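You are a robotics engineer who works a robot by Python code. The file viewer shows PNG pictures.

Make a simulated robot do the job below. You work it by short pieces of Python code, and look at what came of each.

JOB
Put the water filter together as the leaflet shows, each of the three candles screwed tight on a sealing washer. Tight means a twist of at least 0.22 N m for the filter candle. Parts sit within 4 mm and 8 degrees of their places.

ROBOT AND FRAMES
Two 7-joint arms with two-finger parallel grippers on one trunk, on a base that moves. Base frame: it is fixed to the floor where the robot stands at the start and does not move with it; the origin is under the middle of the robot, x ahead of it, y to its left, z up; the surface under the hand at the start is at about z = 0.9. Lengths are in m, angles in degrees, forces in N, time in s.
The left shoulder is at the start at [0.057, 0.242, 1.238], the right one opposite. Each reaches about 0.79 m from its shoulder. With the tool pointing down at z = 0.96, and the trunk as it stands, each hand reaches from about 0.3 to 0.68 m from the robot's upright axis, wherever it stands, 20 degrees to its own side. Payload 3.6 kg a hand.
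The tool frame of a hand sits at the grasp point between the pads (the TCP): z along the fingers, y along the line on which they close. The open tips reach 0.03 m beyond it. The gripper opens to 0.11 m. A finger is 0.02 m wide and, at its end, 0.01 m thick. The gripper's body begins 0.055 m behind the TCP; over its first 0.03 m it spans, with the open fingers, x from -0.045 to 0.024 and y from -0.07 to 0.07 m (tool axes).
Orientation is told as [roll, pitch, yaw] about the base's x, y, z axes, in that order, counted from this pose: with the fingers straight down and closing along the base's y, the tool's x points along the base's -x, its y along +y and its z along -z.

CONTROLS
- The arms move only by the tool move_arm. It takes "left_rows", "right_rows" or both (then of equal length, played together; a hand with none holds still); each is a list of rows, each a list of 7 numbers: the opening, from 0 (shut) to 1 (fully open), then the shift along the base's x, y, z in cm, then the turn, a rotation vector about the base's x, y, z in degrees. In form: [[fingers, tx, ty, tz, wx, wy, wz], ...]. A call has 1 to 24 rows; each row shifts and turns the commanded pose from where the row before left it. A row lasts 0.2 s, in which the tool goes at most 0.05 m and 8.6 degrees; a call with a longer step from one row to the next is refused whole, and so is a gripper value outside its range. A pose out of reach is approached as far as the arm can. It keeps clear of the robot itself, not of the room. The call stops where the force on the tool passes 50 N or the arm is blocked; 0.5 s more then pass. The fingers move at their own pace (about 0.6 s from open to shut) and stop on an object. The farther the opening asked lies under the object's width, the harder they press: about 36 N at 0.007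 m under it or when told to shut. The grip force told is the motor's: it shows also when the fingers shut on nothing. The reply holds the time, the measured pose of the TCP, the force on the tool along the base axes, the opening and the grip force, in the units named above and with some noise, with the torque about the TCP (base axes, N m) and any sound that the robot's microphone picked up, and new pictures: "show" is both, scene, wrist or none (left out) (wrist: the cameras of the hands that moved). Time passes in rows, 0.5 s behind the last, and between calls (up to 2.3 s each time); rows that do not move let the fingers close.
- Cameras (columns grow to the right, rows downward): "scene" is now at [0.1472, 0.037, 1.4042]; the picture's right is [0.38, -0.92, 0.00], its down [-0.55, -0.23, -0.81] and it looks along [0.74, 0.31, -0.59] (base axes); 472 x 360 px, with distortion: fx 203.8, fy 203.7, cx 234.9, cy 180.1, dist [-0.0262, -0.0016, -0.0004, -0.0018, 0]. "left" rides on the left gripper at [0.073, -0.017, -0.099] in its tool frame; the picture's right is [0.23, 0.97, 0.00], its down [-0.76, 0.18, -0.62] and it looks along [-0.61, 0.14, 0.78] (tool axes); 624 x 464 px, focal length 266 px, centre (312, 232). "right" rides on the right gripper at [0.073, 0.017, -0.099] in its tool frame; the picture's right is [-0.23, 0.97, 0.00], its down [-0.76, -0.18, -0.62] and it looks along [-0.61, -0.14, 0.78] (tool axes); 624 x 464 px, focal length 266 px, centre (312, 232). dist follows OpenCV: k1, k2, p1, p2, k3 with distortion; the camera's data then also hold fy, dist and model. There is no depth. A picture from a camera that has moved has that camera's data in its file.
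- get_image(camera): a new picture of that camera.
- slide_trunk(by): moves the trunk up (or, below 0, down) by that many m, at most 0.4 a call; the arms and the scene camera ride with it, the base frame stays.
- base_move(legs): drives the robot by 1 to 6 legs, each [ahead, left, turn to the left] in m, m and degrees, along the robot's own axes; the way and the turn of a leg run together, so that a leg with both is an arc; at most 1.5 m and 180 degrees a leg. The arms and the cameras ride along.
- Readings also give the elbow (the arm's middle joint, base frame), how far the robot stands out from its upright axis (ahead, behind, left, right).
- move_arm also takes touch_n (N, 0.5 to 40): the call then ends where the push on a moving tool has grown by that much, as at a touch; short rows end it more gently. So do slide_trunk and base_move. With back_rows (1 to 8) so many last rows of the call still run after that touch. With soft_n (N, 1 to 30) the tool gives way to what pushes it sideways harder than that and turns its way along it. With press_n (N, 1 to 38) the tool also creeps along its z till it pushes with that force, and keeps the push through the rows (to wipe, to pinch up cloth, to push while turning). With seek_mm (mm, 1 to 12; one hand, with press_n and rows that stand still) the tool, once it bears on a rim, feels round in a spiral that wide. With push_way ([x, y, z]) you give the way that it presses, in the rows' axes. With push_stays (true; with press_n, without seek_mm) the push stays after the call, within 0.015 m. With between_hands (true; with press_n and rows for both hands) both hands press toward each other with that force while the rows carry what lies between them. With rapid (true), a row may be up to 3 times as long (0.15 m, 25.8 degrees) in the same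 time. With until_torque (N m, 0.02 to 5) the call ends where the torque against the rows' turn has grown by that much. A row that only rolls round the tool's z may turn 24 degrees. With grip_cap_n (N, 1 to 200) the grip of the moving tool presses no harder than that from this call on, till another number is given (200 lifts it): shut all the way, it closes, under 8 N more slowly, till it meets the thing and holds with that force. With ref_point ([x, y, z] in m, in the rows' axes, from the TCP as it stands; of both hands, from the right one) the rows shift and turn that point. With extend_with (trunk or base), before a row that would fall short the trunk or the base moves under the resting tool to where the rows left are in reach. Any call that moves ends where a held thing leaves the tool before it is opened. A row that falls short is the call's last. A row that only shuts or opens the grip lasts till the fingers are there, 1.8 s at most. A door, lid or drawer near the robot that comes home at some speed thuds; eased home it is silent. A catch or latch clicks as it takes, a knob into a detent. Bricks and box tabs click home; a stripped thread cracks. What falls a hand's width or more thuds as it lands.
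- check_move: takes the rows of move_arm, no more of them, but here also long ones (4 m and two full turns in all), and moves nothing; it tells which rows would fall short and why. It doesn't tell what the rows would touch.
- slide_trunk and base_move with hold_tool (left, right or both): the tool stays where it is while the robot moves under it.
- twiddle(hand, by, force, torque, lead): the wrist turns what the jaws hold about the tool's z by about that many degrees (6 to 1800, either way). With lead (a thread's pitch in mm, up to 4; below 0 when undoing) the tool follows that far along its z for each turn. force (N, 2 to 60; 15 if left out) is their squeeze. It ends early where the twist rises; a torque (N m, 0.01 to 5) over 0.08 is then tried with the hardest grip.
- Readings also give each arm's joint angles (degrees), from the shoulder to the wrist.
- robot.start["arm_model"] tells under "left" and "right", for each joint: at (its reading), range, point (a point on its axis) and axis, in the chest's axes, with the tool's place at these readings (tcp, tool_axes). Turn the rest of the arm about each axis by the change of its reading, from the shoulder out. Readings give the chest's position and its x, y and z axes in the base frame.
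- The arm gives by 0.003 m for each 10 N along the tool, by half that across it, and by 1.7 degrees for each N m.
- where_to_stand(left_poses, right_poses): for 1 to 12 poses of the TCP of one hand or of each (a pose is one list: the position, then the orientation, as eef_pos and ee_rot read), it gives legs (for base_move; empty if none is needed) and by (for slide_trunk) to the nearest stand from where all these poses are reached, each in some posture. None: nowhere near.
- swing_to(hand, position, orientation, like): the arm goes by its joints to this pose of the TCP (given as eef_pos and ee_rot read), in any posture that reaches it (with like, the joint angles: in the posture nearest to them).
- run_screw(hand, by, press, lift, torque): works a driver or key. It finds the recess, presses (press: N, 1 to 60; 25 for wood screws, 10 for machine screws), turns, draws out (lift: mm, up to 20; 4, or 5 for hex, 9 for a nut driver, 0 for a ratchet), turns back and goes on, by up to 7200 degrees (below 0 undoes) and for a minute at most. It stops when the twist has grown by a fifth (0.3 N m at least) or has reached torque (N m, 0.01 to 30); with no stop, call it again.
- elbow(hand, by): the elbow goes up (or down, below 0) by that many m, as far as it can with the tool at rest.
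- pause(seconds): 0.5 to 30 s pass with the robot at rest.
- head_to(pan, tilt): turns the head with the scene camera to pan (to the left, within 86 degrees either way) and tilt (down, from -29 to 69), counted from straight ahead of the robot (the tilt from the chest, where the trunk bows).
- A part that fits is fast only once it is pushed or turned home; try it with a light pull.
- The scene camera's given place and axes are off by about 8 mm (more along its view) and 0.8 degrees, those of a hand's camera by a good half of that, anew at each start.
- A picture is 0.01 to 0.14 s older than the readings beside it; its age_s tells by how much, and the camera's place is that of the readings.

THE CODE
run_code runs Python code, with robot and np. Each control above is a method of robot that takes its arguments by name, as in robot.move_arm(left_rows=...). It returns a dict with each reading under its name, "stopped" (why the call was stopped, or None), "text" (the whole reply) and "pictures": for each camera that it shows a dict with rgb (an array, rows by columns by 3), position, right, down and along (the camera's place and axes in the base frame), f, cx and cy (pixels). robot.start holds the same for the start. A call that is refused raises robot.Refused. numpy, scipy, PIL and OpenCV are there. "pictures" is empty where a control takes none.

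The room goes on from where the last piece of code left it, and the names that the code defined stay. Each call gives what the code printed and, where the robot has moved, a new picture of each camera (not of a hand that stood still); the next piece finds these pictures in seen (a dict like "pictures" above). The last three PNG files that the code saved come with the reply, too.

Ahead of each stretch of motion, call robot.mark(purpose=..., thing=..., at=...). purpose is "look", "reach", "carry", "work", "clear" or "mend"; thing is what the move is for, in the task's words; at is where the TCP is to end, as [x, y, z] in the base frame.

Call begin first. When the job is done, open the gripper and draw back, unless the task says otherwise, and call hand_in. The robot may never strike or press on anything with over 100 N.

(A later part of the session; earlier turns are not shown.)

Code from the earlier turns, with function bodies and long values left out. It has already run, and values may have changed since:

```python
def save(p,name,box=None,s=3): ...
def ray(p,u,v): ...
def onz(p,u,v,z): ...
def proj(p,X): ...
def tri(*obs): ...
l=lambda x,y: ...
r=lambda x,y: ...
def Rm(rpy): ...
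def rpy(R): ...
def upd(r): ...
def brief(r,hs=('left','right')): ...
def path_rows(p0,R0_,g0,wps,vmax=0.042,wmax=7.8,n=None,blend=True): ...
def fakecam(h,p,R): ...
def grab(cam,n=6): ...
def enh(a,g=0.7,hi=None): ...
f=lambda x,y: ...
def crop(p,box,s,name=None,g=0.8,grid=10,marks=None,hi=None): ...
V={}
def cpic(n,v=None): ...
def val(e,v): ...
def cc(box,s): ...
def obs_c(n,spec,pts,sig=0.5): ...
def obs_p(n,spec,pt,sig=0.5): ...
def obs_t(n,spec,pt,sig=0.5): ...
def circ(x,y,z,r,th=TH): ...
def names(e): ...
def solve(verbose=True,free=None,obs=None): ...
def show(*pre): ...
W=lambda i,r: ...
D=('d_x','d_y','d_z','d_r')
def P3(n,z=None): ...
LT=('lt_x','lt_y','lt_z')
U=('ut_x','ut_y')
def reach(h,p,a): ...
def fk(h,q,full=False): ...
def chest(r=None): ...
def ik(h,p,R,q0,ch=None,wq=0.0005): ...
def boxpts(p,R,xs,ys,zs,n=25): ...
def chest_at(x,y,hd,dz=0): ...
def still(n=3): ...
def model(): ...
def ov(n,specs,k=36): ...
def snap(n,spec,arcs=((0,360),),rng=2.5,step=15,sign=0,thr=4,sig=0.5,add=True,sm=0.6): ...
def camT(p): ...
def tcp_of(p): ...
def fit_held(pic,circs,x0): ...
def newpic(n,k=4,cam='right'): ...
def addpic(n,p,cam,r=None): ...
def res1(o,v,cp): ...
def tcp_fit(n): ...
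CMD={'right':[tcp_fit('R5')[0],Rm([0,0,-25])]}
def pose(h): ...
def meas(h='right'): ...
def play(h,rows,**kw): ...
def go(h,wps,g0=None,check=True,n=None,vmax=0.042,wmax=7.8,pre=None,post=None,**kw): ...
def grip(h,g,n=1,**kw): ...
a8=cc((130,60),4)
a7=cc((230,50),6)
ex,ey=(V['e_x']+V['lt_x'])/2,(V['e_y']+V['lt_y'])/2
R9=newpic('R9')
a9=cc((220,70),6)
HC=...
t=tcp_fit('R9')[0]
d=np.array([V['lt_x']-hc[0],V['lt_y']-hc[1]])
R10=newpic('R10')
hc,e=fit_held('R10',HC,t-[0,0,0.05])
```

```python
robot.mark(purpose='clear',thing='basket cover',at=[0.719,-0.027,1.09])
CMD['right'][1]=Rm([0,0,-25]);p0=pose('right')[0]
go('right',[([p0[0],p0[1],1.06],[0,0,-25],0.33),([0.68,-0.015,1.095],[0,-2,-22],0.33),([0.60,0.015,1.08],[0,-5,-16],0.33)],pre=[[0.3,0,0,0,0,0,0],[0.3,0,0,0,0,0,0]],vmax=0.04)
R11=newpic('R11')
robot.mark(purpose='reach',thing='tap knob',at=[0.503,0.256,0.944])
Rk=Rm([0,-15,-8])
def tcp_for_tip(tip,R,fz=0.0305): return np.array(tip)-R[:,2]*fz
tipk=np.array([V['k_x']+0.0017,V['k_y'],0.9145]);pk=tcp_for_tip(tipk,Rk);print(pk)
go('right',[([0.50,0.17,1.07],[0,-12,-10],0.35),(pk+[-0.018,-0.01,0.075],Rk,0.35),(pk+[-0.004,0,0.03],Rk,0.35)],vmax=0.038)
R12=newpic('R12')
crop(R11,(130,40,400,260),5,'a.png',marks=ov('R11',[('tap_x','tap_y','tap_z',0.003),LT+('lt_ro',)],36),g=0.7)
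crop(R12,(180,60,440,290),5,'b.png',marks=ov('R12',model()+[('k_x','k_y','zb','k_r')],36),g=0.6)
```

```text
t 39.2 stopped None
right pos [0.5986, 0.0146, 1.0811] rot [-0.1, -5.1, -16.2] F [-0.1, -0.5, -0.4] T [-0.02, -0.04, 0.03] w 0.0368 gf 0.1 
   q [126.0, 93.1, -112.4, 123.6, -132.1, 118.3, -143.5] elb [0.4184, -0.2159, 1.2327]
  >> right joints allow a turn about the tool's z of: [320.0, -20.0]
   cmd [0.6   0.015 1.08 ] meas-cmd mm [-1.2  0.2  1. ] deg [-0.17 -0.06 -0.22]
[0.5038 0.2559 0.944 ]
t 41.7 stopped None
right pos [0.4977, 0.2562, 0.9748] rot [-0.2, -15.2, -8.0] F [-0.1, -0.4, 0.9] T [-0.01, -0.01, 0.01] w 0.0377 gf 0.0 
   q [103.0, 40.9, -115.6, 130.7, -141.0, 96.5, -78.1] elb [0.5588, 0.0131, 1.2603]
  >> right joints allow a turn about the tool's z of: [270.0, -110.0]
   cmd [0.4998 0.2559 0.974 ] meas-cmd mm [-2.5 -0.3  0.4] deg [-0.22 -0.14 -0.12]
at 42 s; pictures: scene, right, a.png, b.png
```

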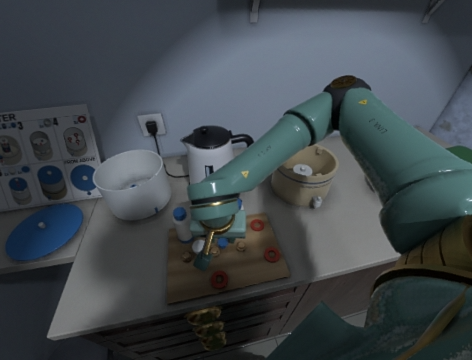

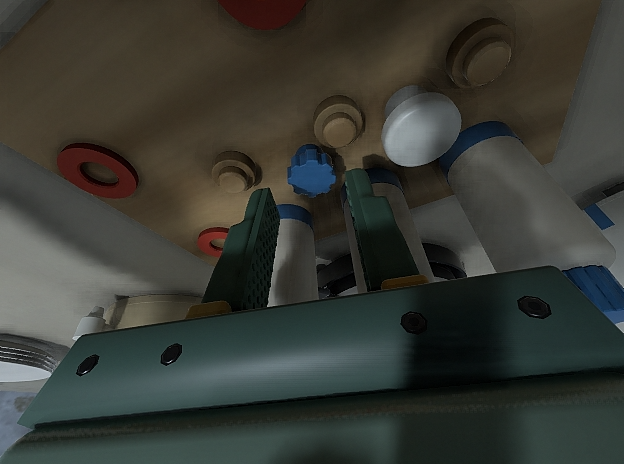

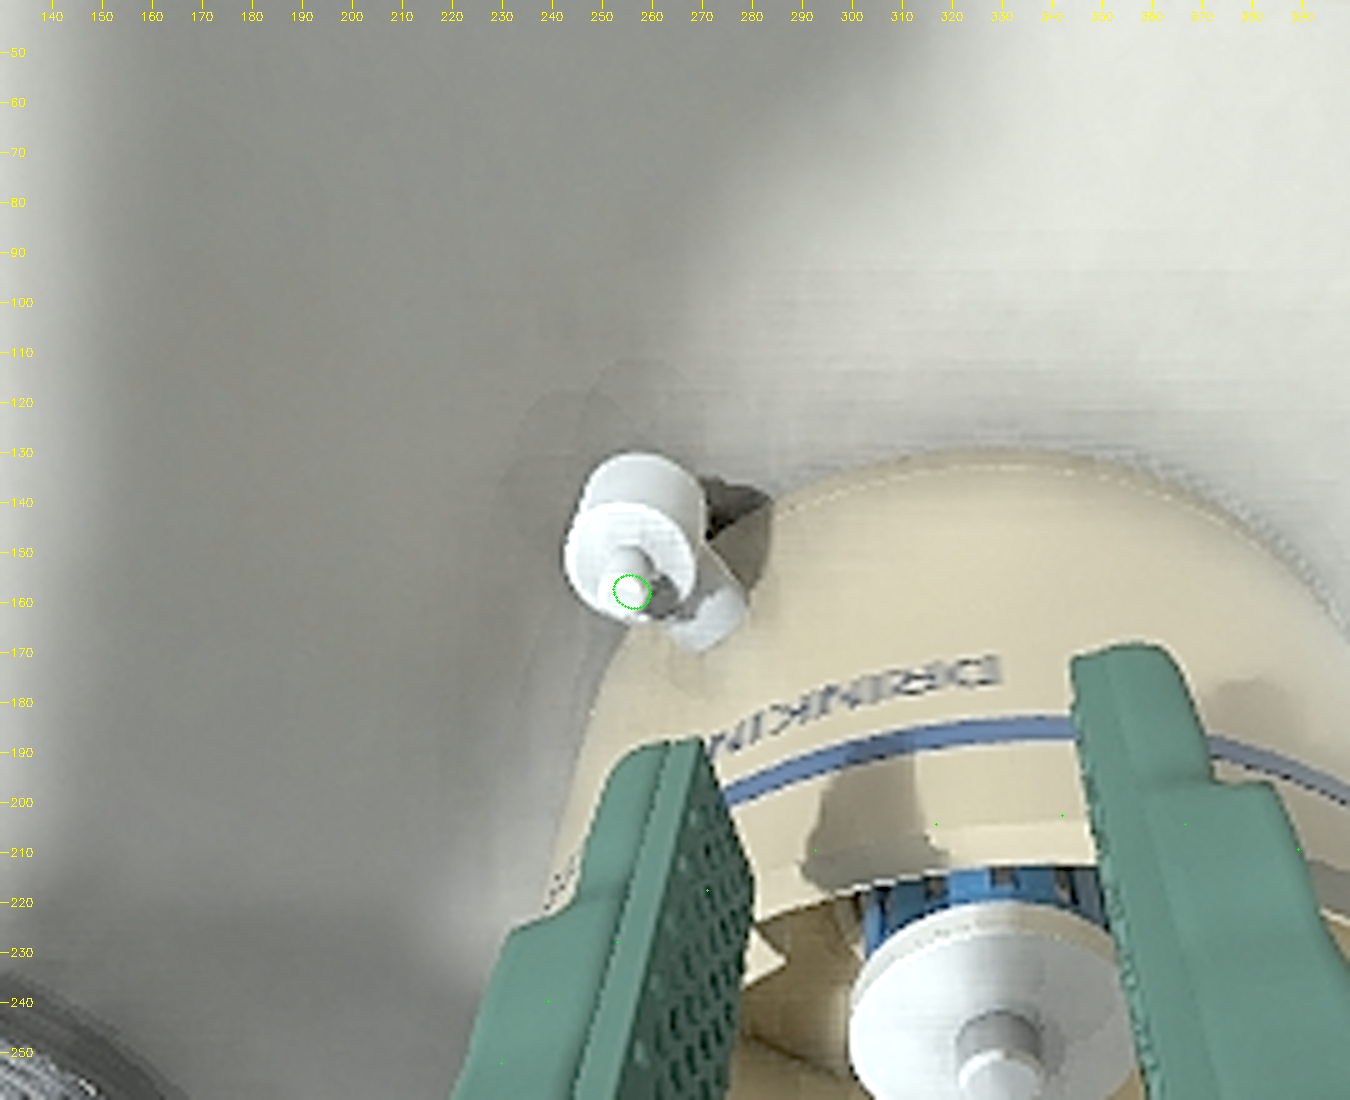

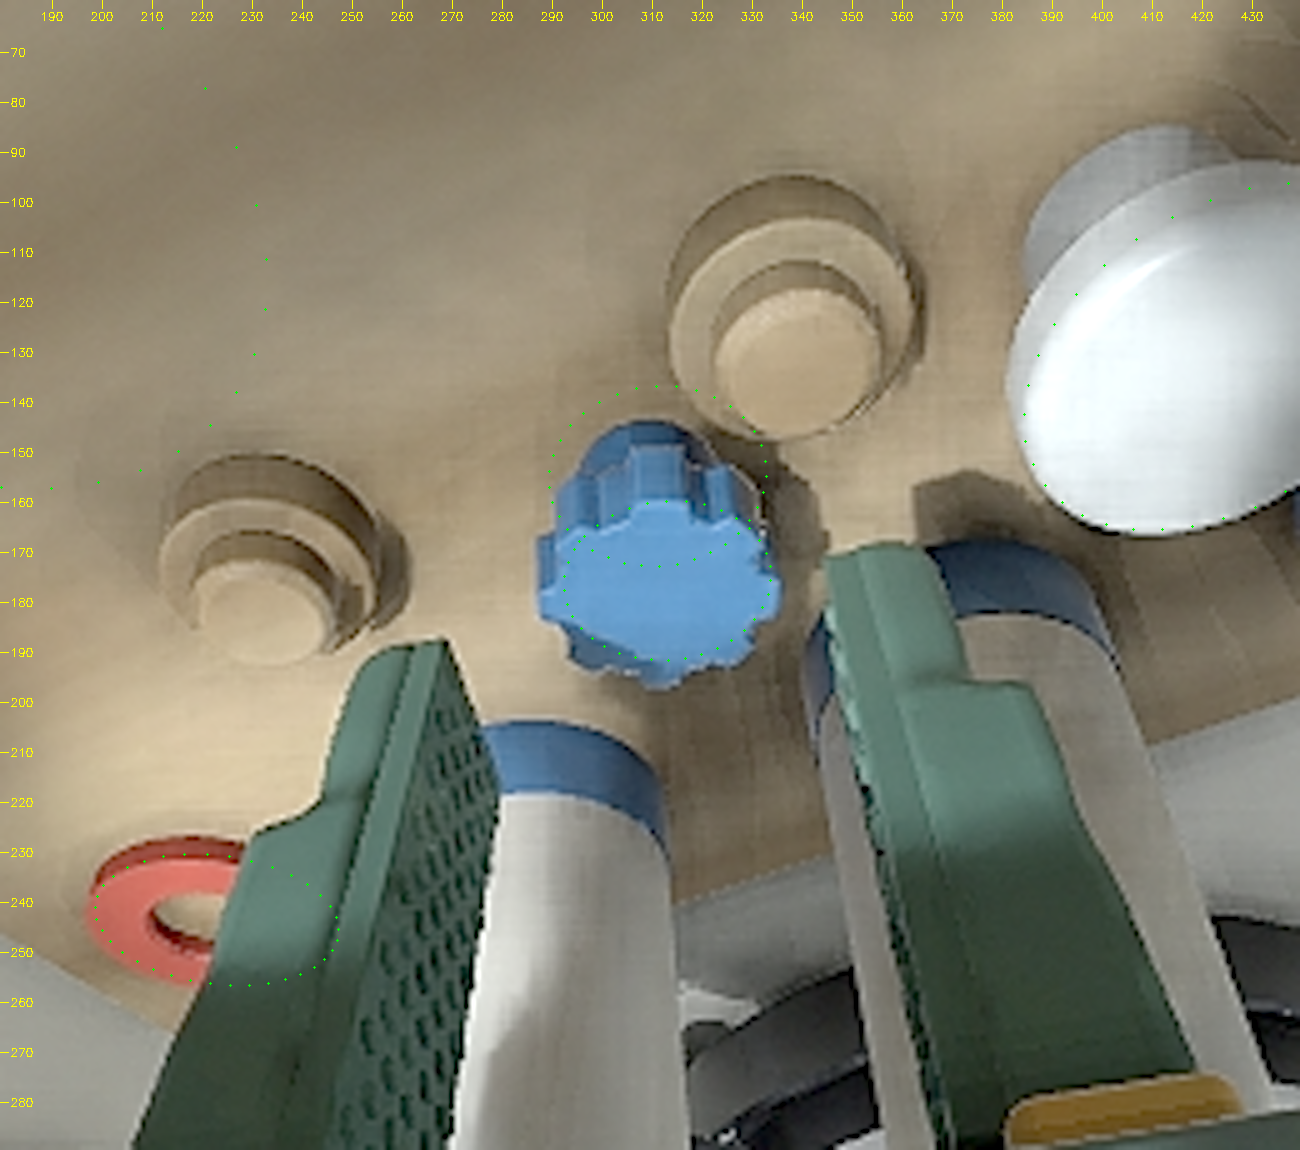

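```python
a11=cc((130,40),5);a12=cc((180,60),5)
V.update(tb_z=0.947,tb_r=0.011,tb_zb=0.92,ks_r=0.009)
obs_p('R11',P3('tap'),a11([(630,594)]))
obs_c('R11',('tap_x','tap_y','tb_z','tb_r'),a11([(565,555),(580,518),(625,501),(675,522),(696,565),(680,605),(640,621),(590,602)]))
obs_c('R11',('tap_x','tap_y','tb_zb','tb_r'),a11([(590,478),(615,457),(645,452),(685,470),(703,500)]))
obs_c('R11',('lt_x','lt_y','zt','lt_ro'),a11([(800,492),(900,458),(1010,446),(1130,465),(1250,520),(1340,610)]),1.0)
obs_c('R11',LT+('lt_ro',),a11([(815,852),(930,827),(1060,820),(1310,862)]),1.0)
crop(R12,(65,295,125,350),16,'a.png',marks=ov('R12',[('tap_x','tap_y','tap_z',0.003),('tap_x','tap_y','tb_z','tb_r')],36),g=0.7,grid=5)
obs_c('R12',('k_x','k_y','k_z','k_r'),a12([(658,499),(750,520),(780,595),(735,666),(660,688),(580,668),(540,605),(570,532)]))
obs_c('R12',('k_x','k_y','zb','ks_r'),a12([(582,465),(605,434),(645,420),(688,432),(712,462)]))
obs_p('R12',P3('p2','p_z'),a12([(798,363)]),0.8);obs_p('R12',P3('p1','p_z'),a12([(263,612)]),0.8)
obs_c('R12',W(3,'w_ro'),a12([(88,915),(110,875),(170,856),(225,858),(110,955),(180,982)]))
snap('R12',W(1,'w_ri'),rng=2.5,step=30,sig=0.8,arcs=((90,270),))
obs_c('R12',('c1_x','c1_y','zb','c_r'),a12([(490,725),(550,720),(620,742),(660,785)]));obs_c('R12',('c2_x','c2_y','zb','c_r'),a12([(940,545),(1000,538),(1060,560),(1100,605),(808,650)]))
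solve(False);show('k','tap','tb','z','lt','c')
p=cpic('R12');X=np.array([onz(p,*q,V['k_z']) for q in a12([(658,499),(780,595),(660,688),(540,605)])]);d=X[:,:2]-[V['k_x'],V['k_y']];print(np.degrees(np.arctan2(d[:,1],d[:,0])))
t=tcp_fit('R12')[0];print(t,CMD['right'][0]);CMD['right'][0]=t
print(np.degrees(np.arctan2(V['tap_y']-V['lt_y'],V['tap_x']-V['lt_x'])))
```

```text
k_x=0.5093(0.7), k_y=0.2545(0.5), k_z=0.9286(1.0), k_r=0.0141(0.2), ks_r=0.0083(0.3)
tap_x=0.6013(1.1), tap_y=-0.0361(0.9), tap_z=0.9626(2.0)
tb_z=0.9524(2.3), tb_r=0.0110(0.2), tb_zb=0.9327(2.6)
zb=0.9067(1.0), zt=0.9014(1.2)
lt_x=0.7185(0.7), lt_y=-0.0271(0.6), lt_z=1.0236(0.9), lt_ro=0.0966(0.3), lt_ri=0.0882(0.4), lt_zf=0.9122(1.4), lt_rc=0.0894(0.4), lt_zc=1.0200(0.0)
c1_x=0.5626(0.7), c1_y=0.2143(0.5), c2_x=0.5556(0.7), c2_y=0.2837(0.5), c3_x=0.5484(0.8), c3_y=0.3535(0.6), c_z=1.0151(1.0), c_r=0.0211(0.2), c_rk=0.0151(0.4)
[ 159.8964   68.6876  -20.4713 -110.047 ]
[0.4975 0.2554 0.9736] [0.4998 0.2559 0.974 ]
-175.59563826158302
at 42 s; pictures: a.png
```

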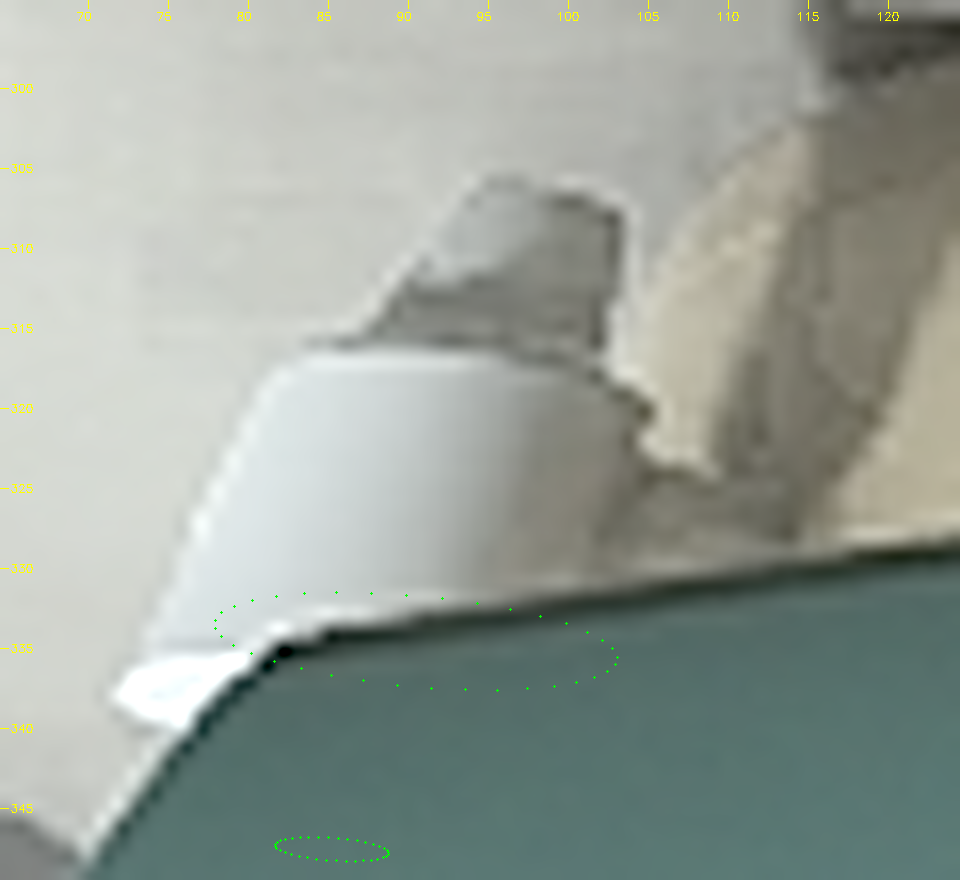

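```python
obs_c('R12',('tap_x','tap_y','tb_zb','tb_r'),[(82,318),(88,316.3),(95,316.5),(101,318)],0.8)
obs_c('R12',('tap_x','tap_y','tb_z','tb_r'),[(71.5,338),(74,335.8),(79,335)],0.8)
solve(False);show('k','tap','tb')
CMD['right'][0]=tcp_fit('R12')[0]
tipk=np.array([V['k_x']+0.002*np.cos(np.radians(8)),V['k_y']-0.0003,0.915]);pk=tcp_for_tip(tipk,Rk)
r_=go('right',[(pk+[0,0,0.012],Rk,0.34),(pk,Rk,0.34)],n=4,touch_n=4)
if not r_['stopped']: grip('right',0,grip_cap_n=25)
R13=newpic('R13');crop(R13,(230,110,400,270),7,'a.png',marks=ov('R13',[('k_x','k_y','k_z','k_r')],36),g=0.6)
```

```text
k_x=0.5094(0.7), k_y=0.2545(0.5), k_z=0.9286(1.0), k_r=0.0141(0.2), ks_r=0.0083(0.3)
tap_x=0.6016(0.8), tap_y=-0.0368(0.7), tap_z=0.9616(1.2)
tb_z=0.9508(1.1), tb_r=0.0111(0.2), tb_zb=0.9310(1.1)
t 43.4 stopped None
right pos [0.5053, 0.2562, 0.9455] rot [-0.1, -15.2, -8.1] F [0.3, -0.5, 0.7] T [0.03, -0.01, 0.01] w 0.0377 gf 0.0 
   q [99.2, 40.4, -117.6, 127.7, -144.3, 93.5, -77.1] elb [0.5634, 0.0186, 1.2428]
  >> right joints allow a turn about the tool's z of: [270.0, -120.0]
   cmd [0.5036 0.2553 0.9445] meas-cmd mm [1.8 0.3 0.6] deg [-0.1  -0.18 -0.18]
t 44.5 stopped None
right pos [0.505, 0.2557, 0.9457] rot [-0.1, -15.2, -8.1] F [0.2, 0.4, 1.2] T [0.03, 0.02, 0.02] w 0.0268 gf 21.5 
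   q [99.2, 40.5, -117.6, 127.9, -144.4, 93.5, -77.1] elb [0.5609, 0.018, 1.2412]
  >> right joints allow a turn about the tool's z of: [270.0, -120.0]
   cmd [0.5036 0.2553 0.9445] meas-cmd mm [0.9 0.  1.1] deg [-0.08 -0.15 -0.12]
at 45 s; pictures: scene, right, a.png
```

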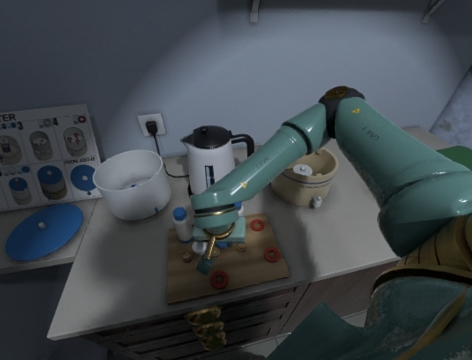

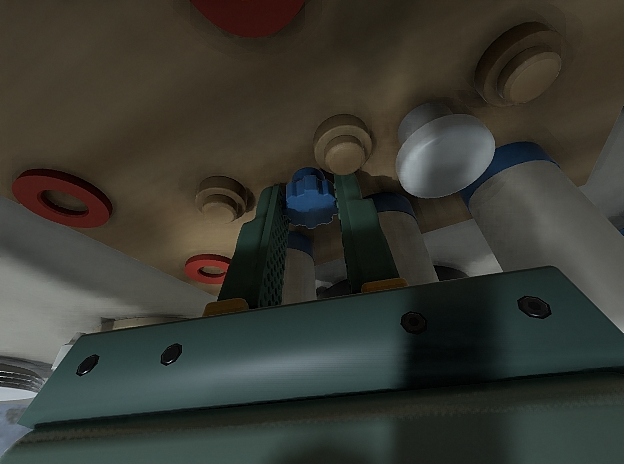

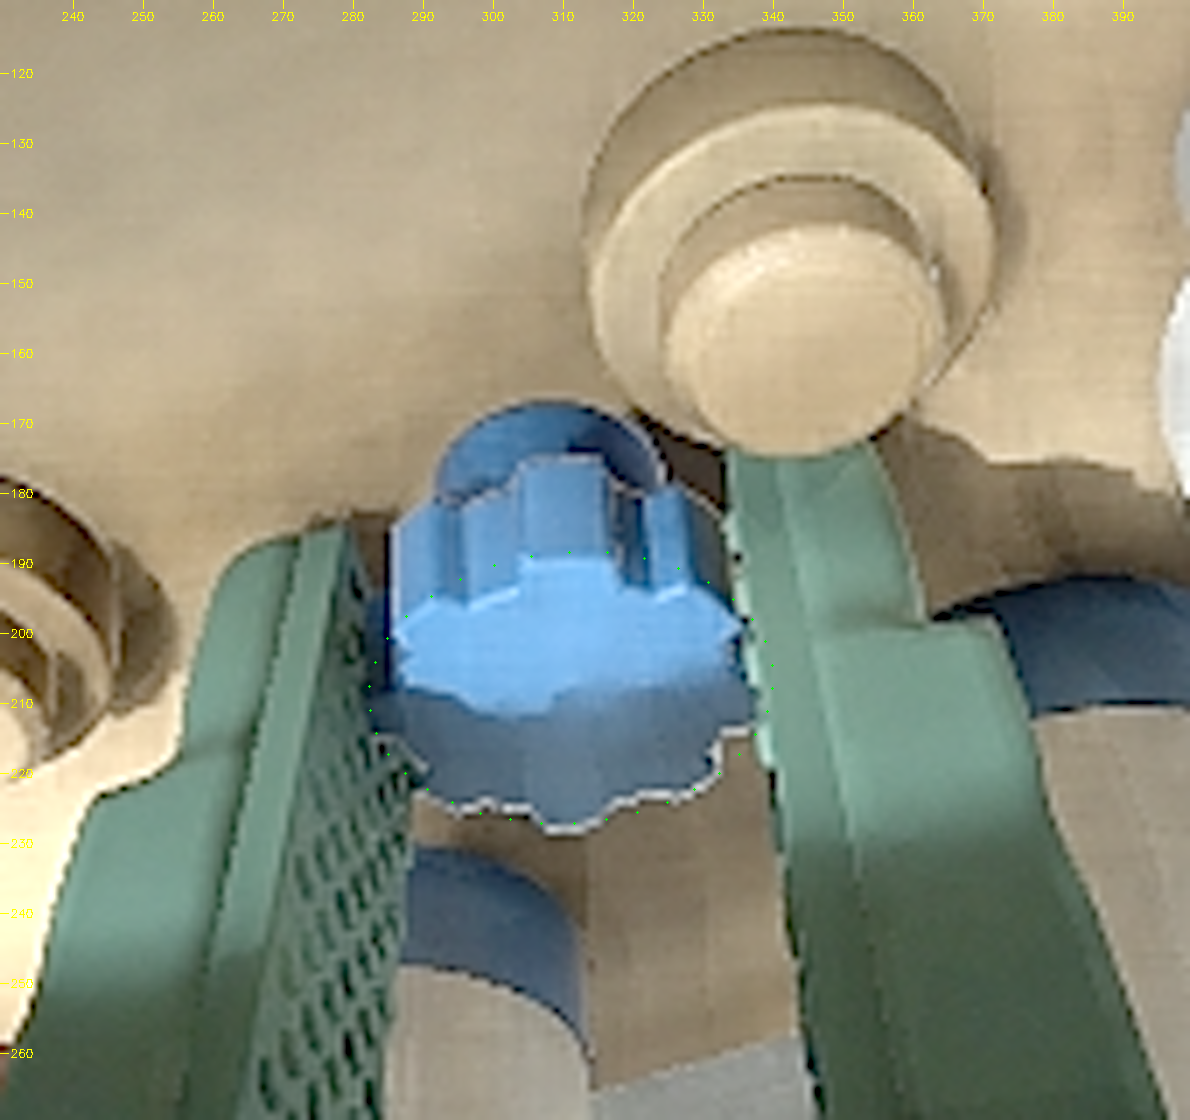

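```python
a13=cc((230,110),7)
HK=[(0,V['k_r'],a13([(570,558),(718,600),(752,705),(700,790),(565,833),(445,800),(372,705),(415,612)])),(-0.022,V['ks_r'],a13([(440,475),(480,420),(550,399),(620,415),(662,470)]))]
t,Rt=tcp_fit('R13');hk,e=fit_held('R13',HK,[V['k_x'],V['k_y'],V['k_z']]);ok_t=Rk.T@(hk-t);print(hk,hk-t,ok_t,e)
def tcp_for(Xtop,R,o): return np.array(Xtop)-R@o
for yw in(16,12,8,4):
    Rt_=Rm([0,-15,yw]);ph=tcp_for([V['tap_x'],V['tap_y'],V['tap_z']+0.022+0.012],Rt_,ok_t)
    wps=[(pk+[-0.008,0,0.05],Rk,0),([0.50,0.19,1.045],Rm([0,-15,-5]),0),([0.56,0.02,1.05],Rm([0,-15,yw-4]),0),(ph+[-0.004,0,0.025],Rt_,0),(ph,Rt_,0)]
    rows=path_rows(*pose('right'),0,wps+[(ph-[0,0,0.025],Rt_,0)],vmax=0.036)
    tx=robot.check_move(right_rows=rows)['text'];print(yw,tx)
    if tx.startswith('every'): break
```

```text
[0.5097 0.2541 0.9285] [ 0.0058 -0.0009 -0.0169] [-0.0012 -0.0001  0.0179] 0.7847200542186554
16 right hand would fall short: row 6 (row 6: joint 4 at its end (1 is at the shoulder); short by 0.012 m and 1.0 degrees; another posture of the arm reaches the last pose; with extend_with the robot looks for a place from which the rows are in reach)
12 right hand would fall short: row 6 (row 6: joint 4 at its end (1 is at the shoulder); short by 0.011 m and 1.0 degrees; another posture of the arm reaches the last pose; with extend_with the robot looks for a place from which the rows are in reach)
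8 right hand would fall short: row 7 (row 7: joint 4 at its end (1 is at the shoulder); short by 0.033 m and 2.0 degrees; another posture of the arm reaches the last pose; with extend_with the robot looks for a place from which the rows are in reach)
4 right hand would fall short: row 7 (row 7: joint 4 at its end (1 is at the shoulder); short by 0.033 m and 1.0 degrees; another posture of the arm reaches the last pose; with extend_with the robot looks for a place from which the rows are in reach)
at 45 s; pictures: scene
```

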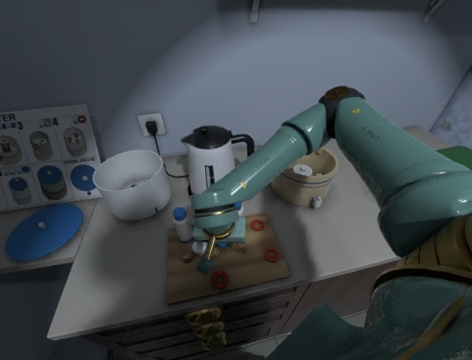

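```python
for yw in(16,12,8,4):
    Rt_=Rm([0,-15,yw]);ph=tcp_for([V['tap_x'],V['tap_y'],V['tap_z']+0.022+0.012],Rt_,ok_t)
    wps=[(pk+[-0.004,0,0.06],Rk,0),([0.51,0.245,1.075],Rm([0,-12,-6]),0),([0.565,0.13,1.08],Rm([0,-10,0]),0),(ph+[-0.008,0.012,0.04],Rm([0,-14,yw-2]),0),(ph,Rt_,0)]
    rows=path_rows(*pose('right'),0,wps+[(ph-[0,0,0.025],Rt_,0)],vmax=0.036)
    tx=robot.check_move(right_rows=rows)['text'];print(yw,tx)
    if tx.startswith('every'): break
if tx.startswith('every'):
    robot.mark(purpose='carry',thing='tap knob',at=list(ph-[0,0,0.022]))
    go('right',wps,vmax=0.036)
    R14=newpic('R14');crop(R14,(240,110,390,250),8,'a.png',marks=ov('R14',[('tap_x','tap_y','tap_z',0.003),('tap_x','tap_y','tb_z','tb_r'),('tap_x','tap_y','tb_zb','tb_r')],36),g=0.7)
```

```text
16 every row is in reach
t 47.9 stopped None
right pos [0.5979, -0.0391, 1.0129] rot [-0.2, -15.0, 16.0] F [-0.7, 0.3, 0.0] T [0.01, 0.01, 0.0] w 0.0268 gf 21.9 
   q [109.5, 108.8, -109.3, 127.0, -132.3, 89.6, -172.2] elb [0.3393, -0.2454, 1.2126]
  >> right joints allow a turn about the tool's z of: [360.0, 0.0]
   cmd [ 0.596  -0.0383  1.0125] meas-cmd mm [ 1.7 -0.7  0.8] deg [-0.22 -0.03 -0.05]
at 48 s; pictures: scene, right, a.png
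```

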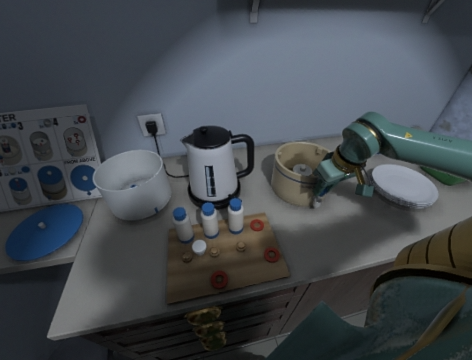

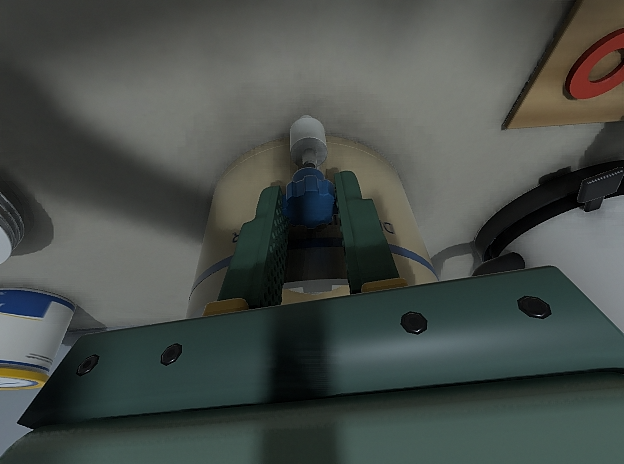

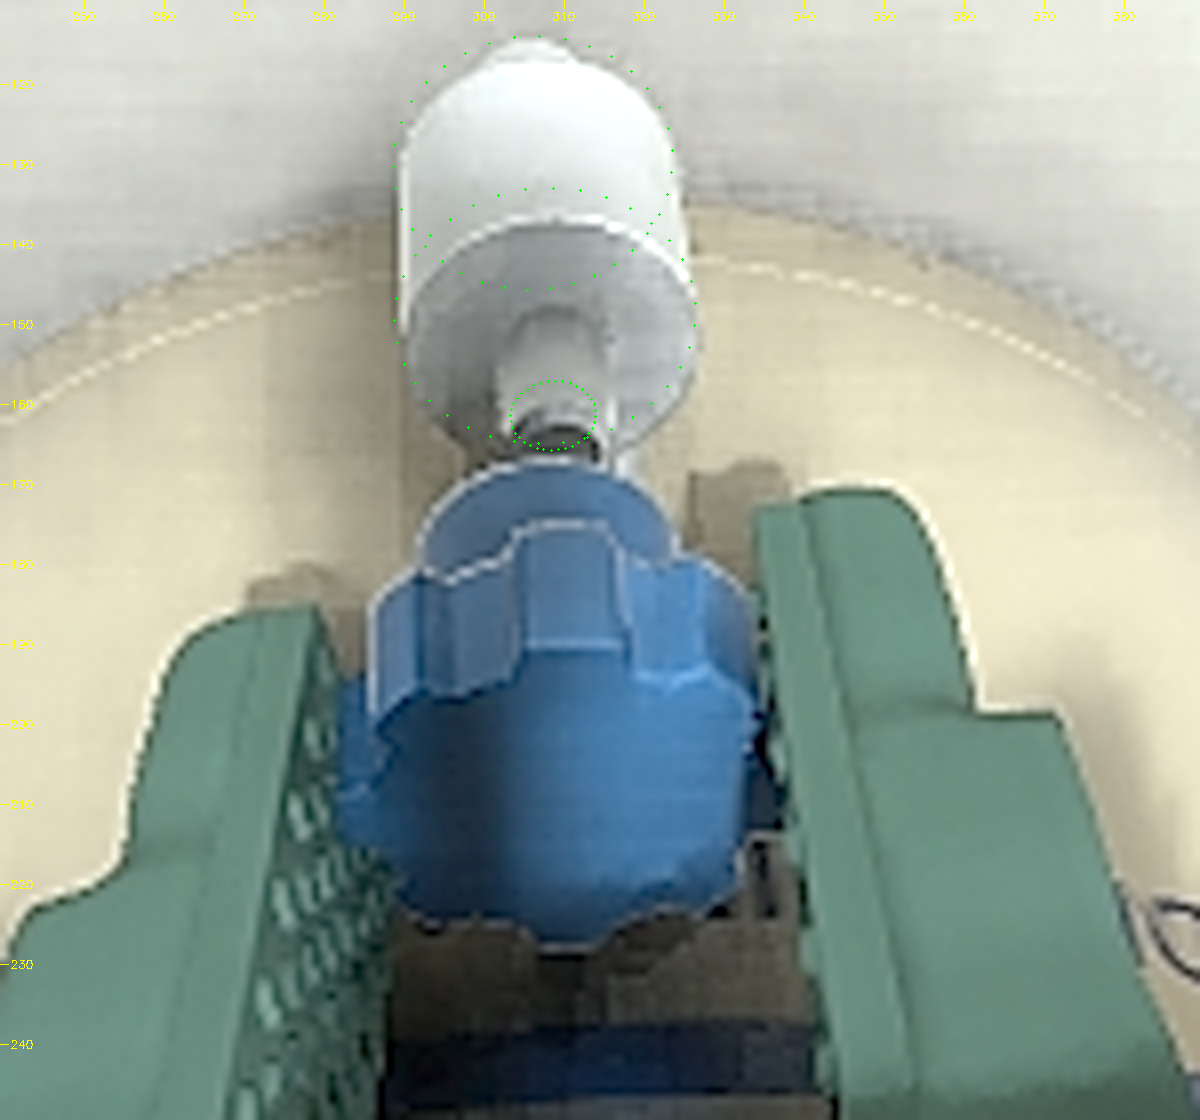

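```python
a14=cc((240,110),8)
obs_c('R14',('tap_x','tap_y','tb_z','tb_r'),a14([(402,340),(420,280),(480,232),(555,214),(630,228),(685,275),(700,335),(680,400),(635,445),(425,410),(465,448)]))
obs_c('R14',('tap_x','tap_y','tb_zb','tb_r'),a14([(400,160),(425,105),(470,70),(590,63),(640,95),(672,150)]))
V['tap_r']=0.004
obs_c('R14',('tap_x','tap_y','tb_z','tap_r'),a14([(500,350),(520,317),(555,305),(590,318),(608,350)]),0.7)
obs_p('R14',P3('tap'),a14([(556,448)]),1.2)
obs_c('R14',('lt_x','lt_y','zt','lt_ro'),a14([(30,372),(150,300),(300,235),(750,208),(900,245),(1050,325),(1180,435)]),1.2)
obs_p('R14',P3('q3','zb'),(502,128.5),1.2)
print(snap('R14',W(3,'w_ri'),rng=4,step=30,sig=1.0).shape)
solve();show('tap','tb','lt','right');print({k:round(V[k],4) for k in V if k.startswith(('R14.j','R11.j','R12.j'))})
t,Rt=tcp_fit('R14');hk,e=fit_held('R14',HK,t);print(t,hk,Rt_.T@(hk-t),'need',V['tap_x']-hk[0],V['tap_y']-hk[1],'gap',hk[2]-0.022-V['tap_z'])
crop(R14,(240,110,390,250),8,'a.png',marks=ov('R14',[('tap_x','tap_y','tap_z',0.003),('tap_x','tap_y','tb_z','tb_r'),('tap_x','tap_y','tb_zb','tb_r'),(hk[0],hk[1],hk[2],'k_r'),(hk[0],hk[1],hk[2]-0.022,'ks_r')],36),g=0.7)
```

```text
(8, 2)
cost 409.4 n 1096
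  big R1 ('k_x', 'k_y', 'k_z') [1.1 0.6]
  big L1 ('ut_x', 'ut_y', 'ut_z', 'ut_r') [ 0.3 -2.6 -4.   1.3  0.2 -1.4 -1.3]
  big R4 ('lt_x', 'lt_y', 'lt_z', 'lt_ro') [ 1.2 -0.2  0.  -1.7 -2.  -0.8  0.2  0.8 -0.3 -0.1 -0.3 -0.7  0.9]
  big R4 ('lt_x', 'lt_y', 'lt_z', 'lt_rc') [ 0.7 -2.3 -4.3  1.   1.9  2.3  1.6  0.3 -2.  -2.1  1.   2.4  3.5]
  big R5 ('lt_x', 'lt_y', 'lt_z', 'lt_ro') [ 2.9  1.  -1.4 -0.1 -0.3 -2.9]
  big R7 ('e_x', 'e_y', 'e_z', 'b_r') [ 1.1  0.7  0.7  0.9  0.7  1.1 -1.2 -1.1 -0.7 -0.4  0.   0.2 -2. ]
  big R9 ('lt_x', 'lt_y', 'lt_zf', 'se_ro') [ 1.8  1.   0.1  1.  -0.9]
  big R9 ('lt_x', 'lt_y', 'lt_z', 'lt_ro') [ 1.7  2.9  3.8  0.7 -0.2 -1.1 -1.4 -1.7 -1.9]
  big R11 ('tap_x', 'tap_y', 'tap_z') [-1.3 -0.1]
  big R14 ('q3_x', 'q3_y', 'zb') [4.2 0.6]
tap_x=0.6015(0.7), tap_y=-0.0363(0.5), tap_z=0.9626(1.1), tap_r=0.0038(0.2)
tb_z=0.9518(1.0), tb_r=0.0111(0.1), tb_zb=0.9314(1.0)
lt_x=0.7185(0.7), lt_y=-0.0269(0.5), lt_z=1.0238(0.8), lt_ro=0.0966(0.3), lt_ri=0.0881(0.4), lt_zf=0.9125(1.4), lt_rc=0.0893(0.4), lt_zc=1.0200(0.0)
right.0=0.0001(0.4), right.1=-0.0022(0.4), right.2=0.0081(0.7), right.3=0.0019(1.2), right.4=0.0057(1.4), right.5=0.0023(1.1)
{'R11.j0': -0.0, 'R11.j1': -0.0004, 'R11.j2': -0.0, 'R11.j3': 0.0001, 'R11.j4': -0.0004, 'R11.j5': 0.0003, 'R12.j0': 0.0005, 'R12.j1': 0.0, 'R12.j2': 0.0005, 'R12.j3': -0.0002, 'R12.j4': 0.0009, 'R12.j5': -0.0003, 'R14.j0': 0.0, 'R14.j1': -0.0011, 'R14.j2': -0.0002, 'R14.j3': 0.0004, 'R14.j4': 0.0002, 'R14.j5': 0.0005}
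[ 0.5967 -0.039   1.0129] [ 0.6021 -0.0375  0.9961] [-0.0011 -0.0001  0.0176] need -0.0005975211068853792 0.0012616689774340994 gap 0.011579707483207247
at 48 s; pictures: a.png
```

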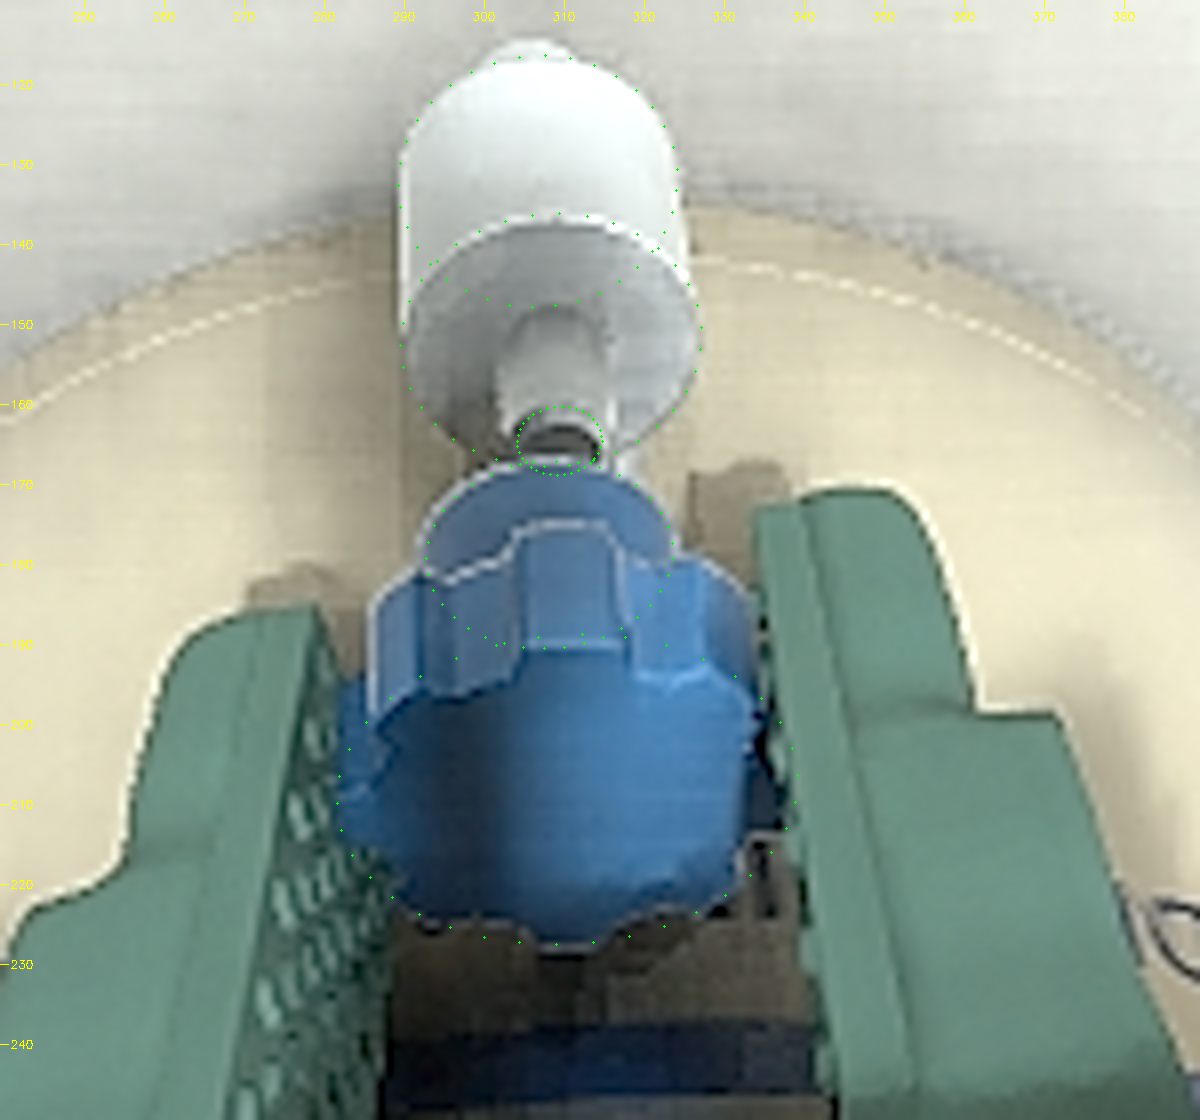

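```python
d=np.array([V['tap_x']-hk[0],V['tap_y']-hk[1]])
robot.mark(purpose='work',thing='tap knob',at=list(t+[d[0],d[1],-0.0225]))
rows=[[0,d[0]*100,d[1]*100,-0.45,0,0,0],[0,0,0,-0.45,0,0,0]]+[[0,0,0,-0.3,0,0,0]]*6
print(robot.check_move(right_rows=[[float(x) for x in r] for r in rows])['text'])
r_=play('right',rows,touch_n=10)
R15=newpic('R15');hk,e=fit_held('R15',HK,t-[0,0,0.03]);print(hk,'bottom',hk[2]-0.022)
crop(R15,(240,110,390,250),8,'a.png',g=0.7)
```

```text
every row is in reach
t 50.3 stopped stopped in row 8 (right hand): the force on the tool changed by as much as was asked; the commanded pose now lies on the row's line, as far along as the tool got
right pos [0.597, -0.0371, 0.9904] rot [-0.2, -15.1, 16.0] F [-1.6, -2.3, 2.5] T [0.06, -0.03, 0.04] w 0.0268 gf 21.5 
   q [107.8, 108.1, -112.7, 126.5, -132.9, 84.1, -168.6] elb [0.3398, -0.2494, 1.2137]
  >> right joints allow a turn about the tool's z of: [360.0, 0.0] | heard: snap | stopped in row 8 (right hand): the force on the tool changed by as much as was asked; the commanded pose now lies on the row's line, as far along as the tool got
[ 0.6015 -0.036   0.9751] bottom 0.9531191064875297
at 50 s; pictures: scene, right, a.png
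```

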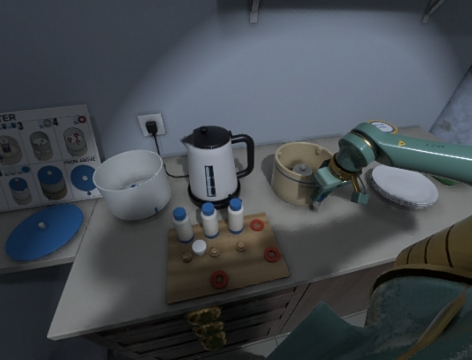

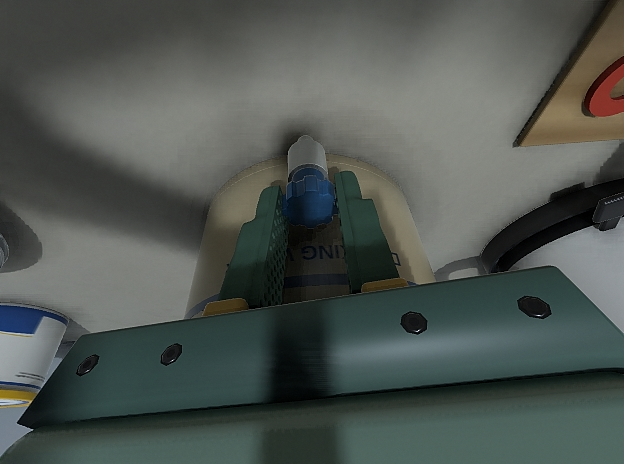

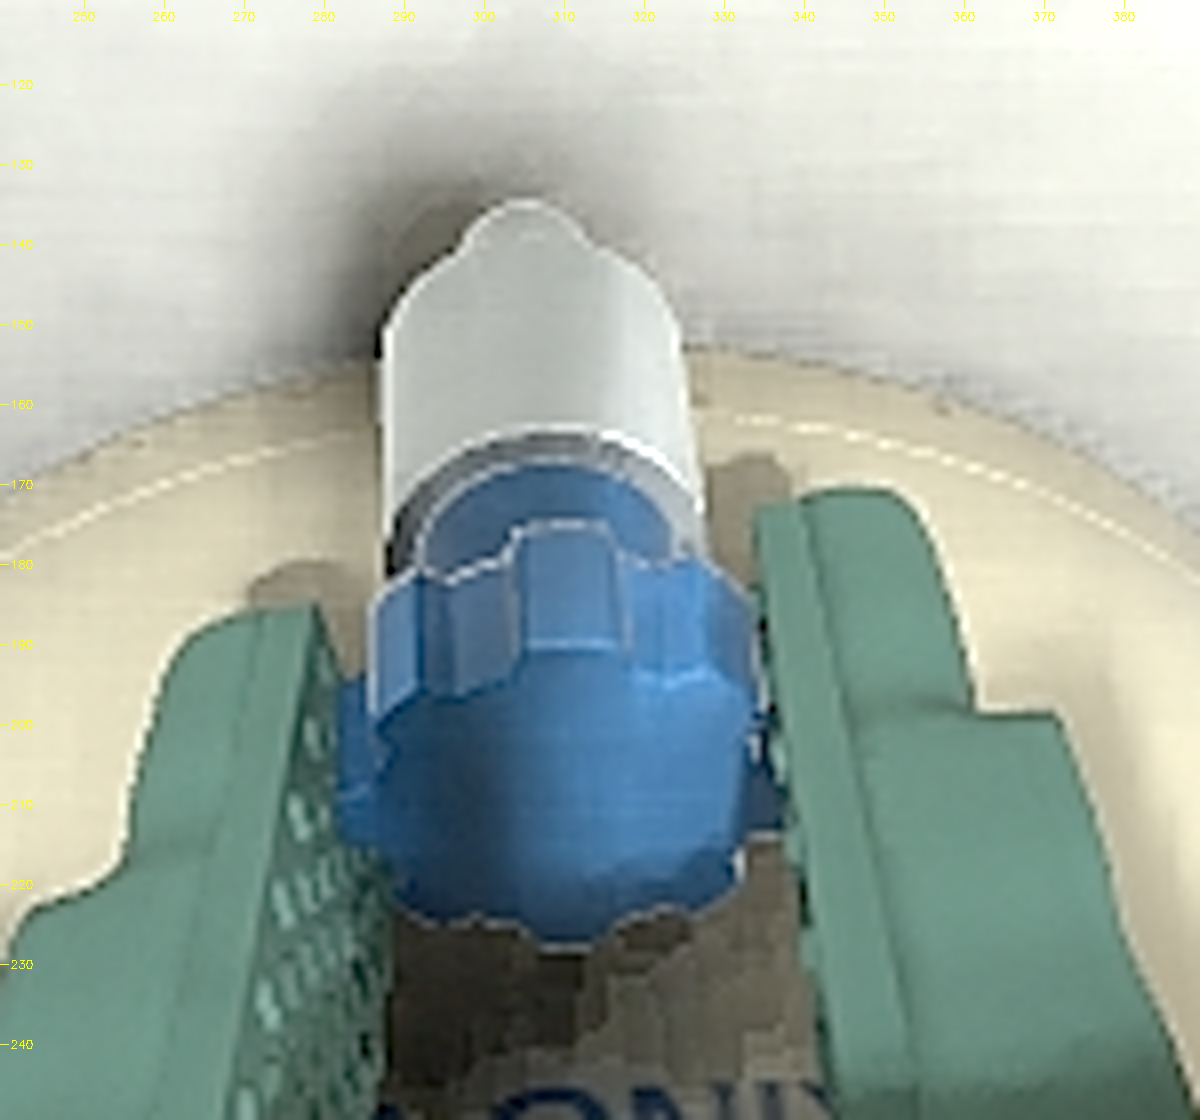

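```python
print('kettle knob',tri((cpic('S1'),235,135),(cpic('S3'),203.5,127.5)))
print('spout',tri((cpic('S1'),217,139.5),(cpic('S3'),180.5,136.5)))
print('handle',tri((cpic('S1'),274,150),(cpic('S3'),252,135)))
am=np.arctan2(V['m_y']-V['ut_y'],V['m_x']-V['ut_x']);print(np.degrees(am)%360)
pg=np.array([V['ut_x']+0.095*np.cos(am),V['ut_y']+0.095*np.sin(am),V['ut_z']-0.016]);yg=np.degrees(am)%360-270;print(pg,yg)
robot.mark(purpose='clear',thing='tap knob',at=[0.585,-0.03,1.06])
CMD['right'][1]=Rt_;p0=pose('right')[0]
go('right',[(p0+[-0.006,0,0.035],Rm([0,-14,12]),0.36),([0.575,0.0,1.075],Rm([0,-8,2]),0.38)],pre=[[0.34,0,0,0,0,0,0],[0.34,0,0,0,0,0,0]],vmax=0.04)
robot.mark(purpose='reach',thing='upper tank',at=list(pg))
go('right',[([0.545,0.16,1.10],[0,0,-15],0.4),([0.55,0.33,1.115],[0,0,-35],0.4),(pg+[-0.02,-0.012,0.10],[0,0,yg],0.4),(pg+[0,0,0.075],[0,0,yg],0.4)],vmax=0.042)
R16=newpic('R16');crop(R16,(200,0,624,320),3.4,'a.png',marks=ov('R16',[U+('ut_z','ut_r'),U+('ut_z','ut_ri'),U+('ut_zf','ut_ri')],72),g=0.9,grid=20)
```

```text
kettle knob (array([0.7296, 0.2832, 1.1332]), [0.0004, 0.0004])
spout (array([0.7229, 0.3473, 1.1114]), [0.0021, 0.0021])
handle (array([0.7337, 0.1492, 1.1007]), [0.0016, 0.0016])
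219.9200188980149
[0.6459 0.4508 1.0158] -50.07998110198511
t 52.2 stopped None
right pos [0.5746, 0.0019, 1.0731] rot [-0.1, -8.1, 2.0] F [1.6, -1.0, 0.2] T [-0.01, -0.01, 0.0] w 0.0427 gf 0.1 
   q [107.4, 100.3, -95.3, 130.8, -131.1, 112.0, -158.4] elb [0.3812, -0.2332, 1.2325]
  >> right joints allow a turn about the tool's z of: [350.0, -10.0]
   cmd [0.575 0.    1.075] meas-cmd mm [-0.6  1.1 -1.6] deg [-0.06 -0.08 -0.11]
t 55.4 stopped None
right pos [0.6441, 0.4519, 1.0897] rot [0.0, 0.1, -50.1] F [-1.6, 0.0, 0.4] T [0.01, -0.01, -0.03] w 0.0439 gf 0.0 
   q [102.4, 9.2, -94.9, 51.9, -118.5, 110.9, -93.5] elb [0.5274, 0.1859, 1.2704]
  >> right joints allow a turn about the tool's z of: [280.0, -80.0]
   cmd [0.6459 0.4508 1.0908] meas-cmd mm [-2.2  0.3 -0.5] deg [ 0.04  0.1  -0.09]
at 55 s; pictures: scene, right, a.png
```

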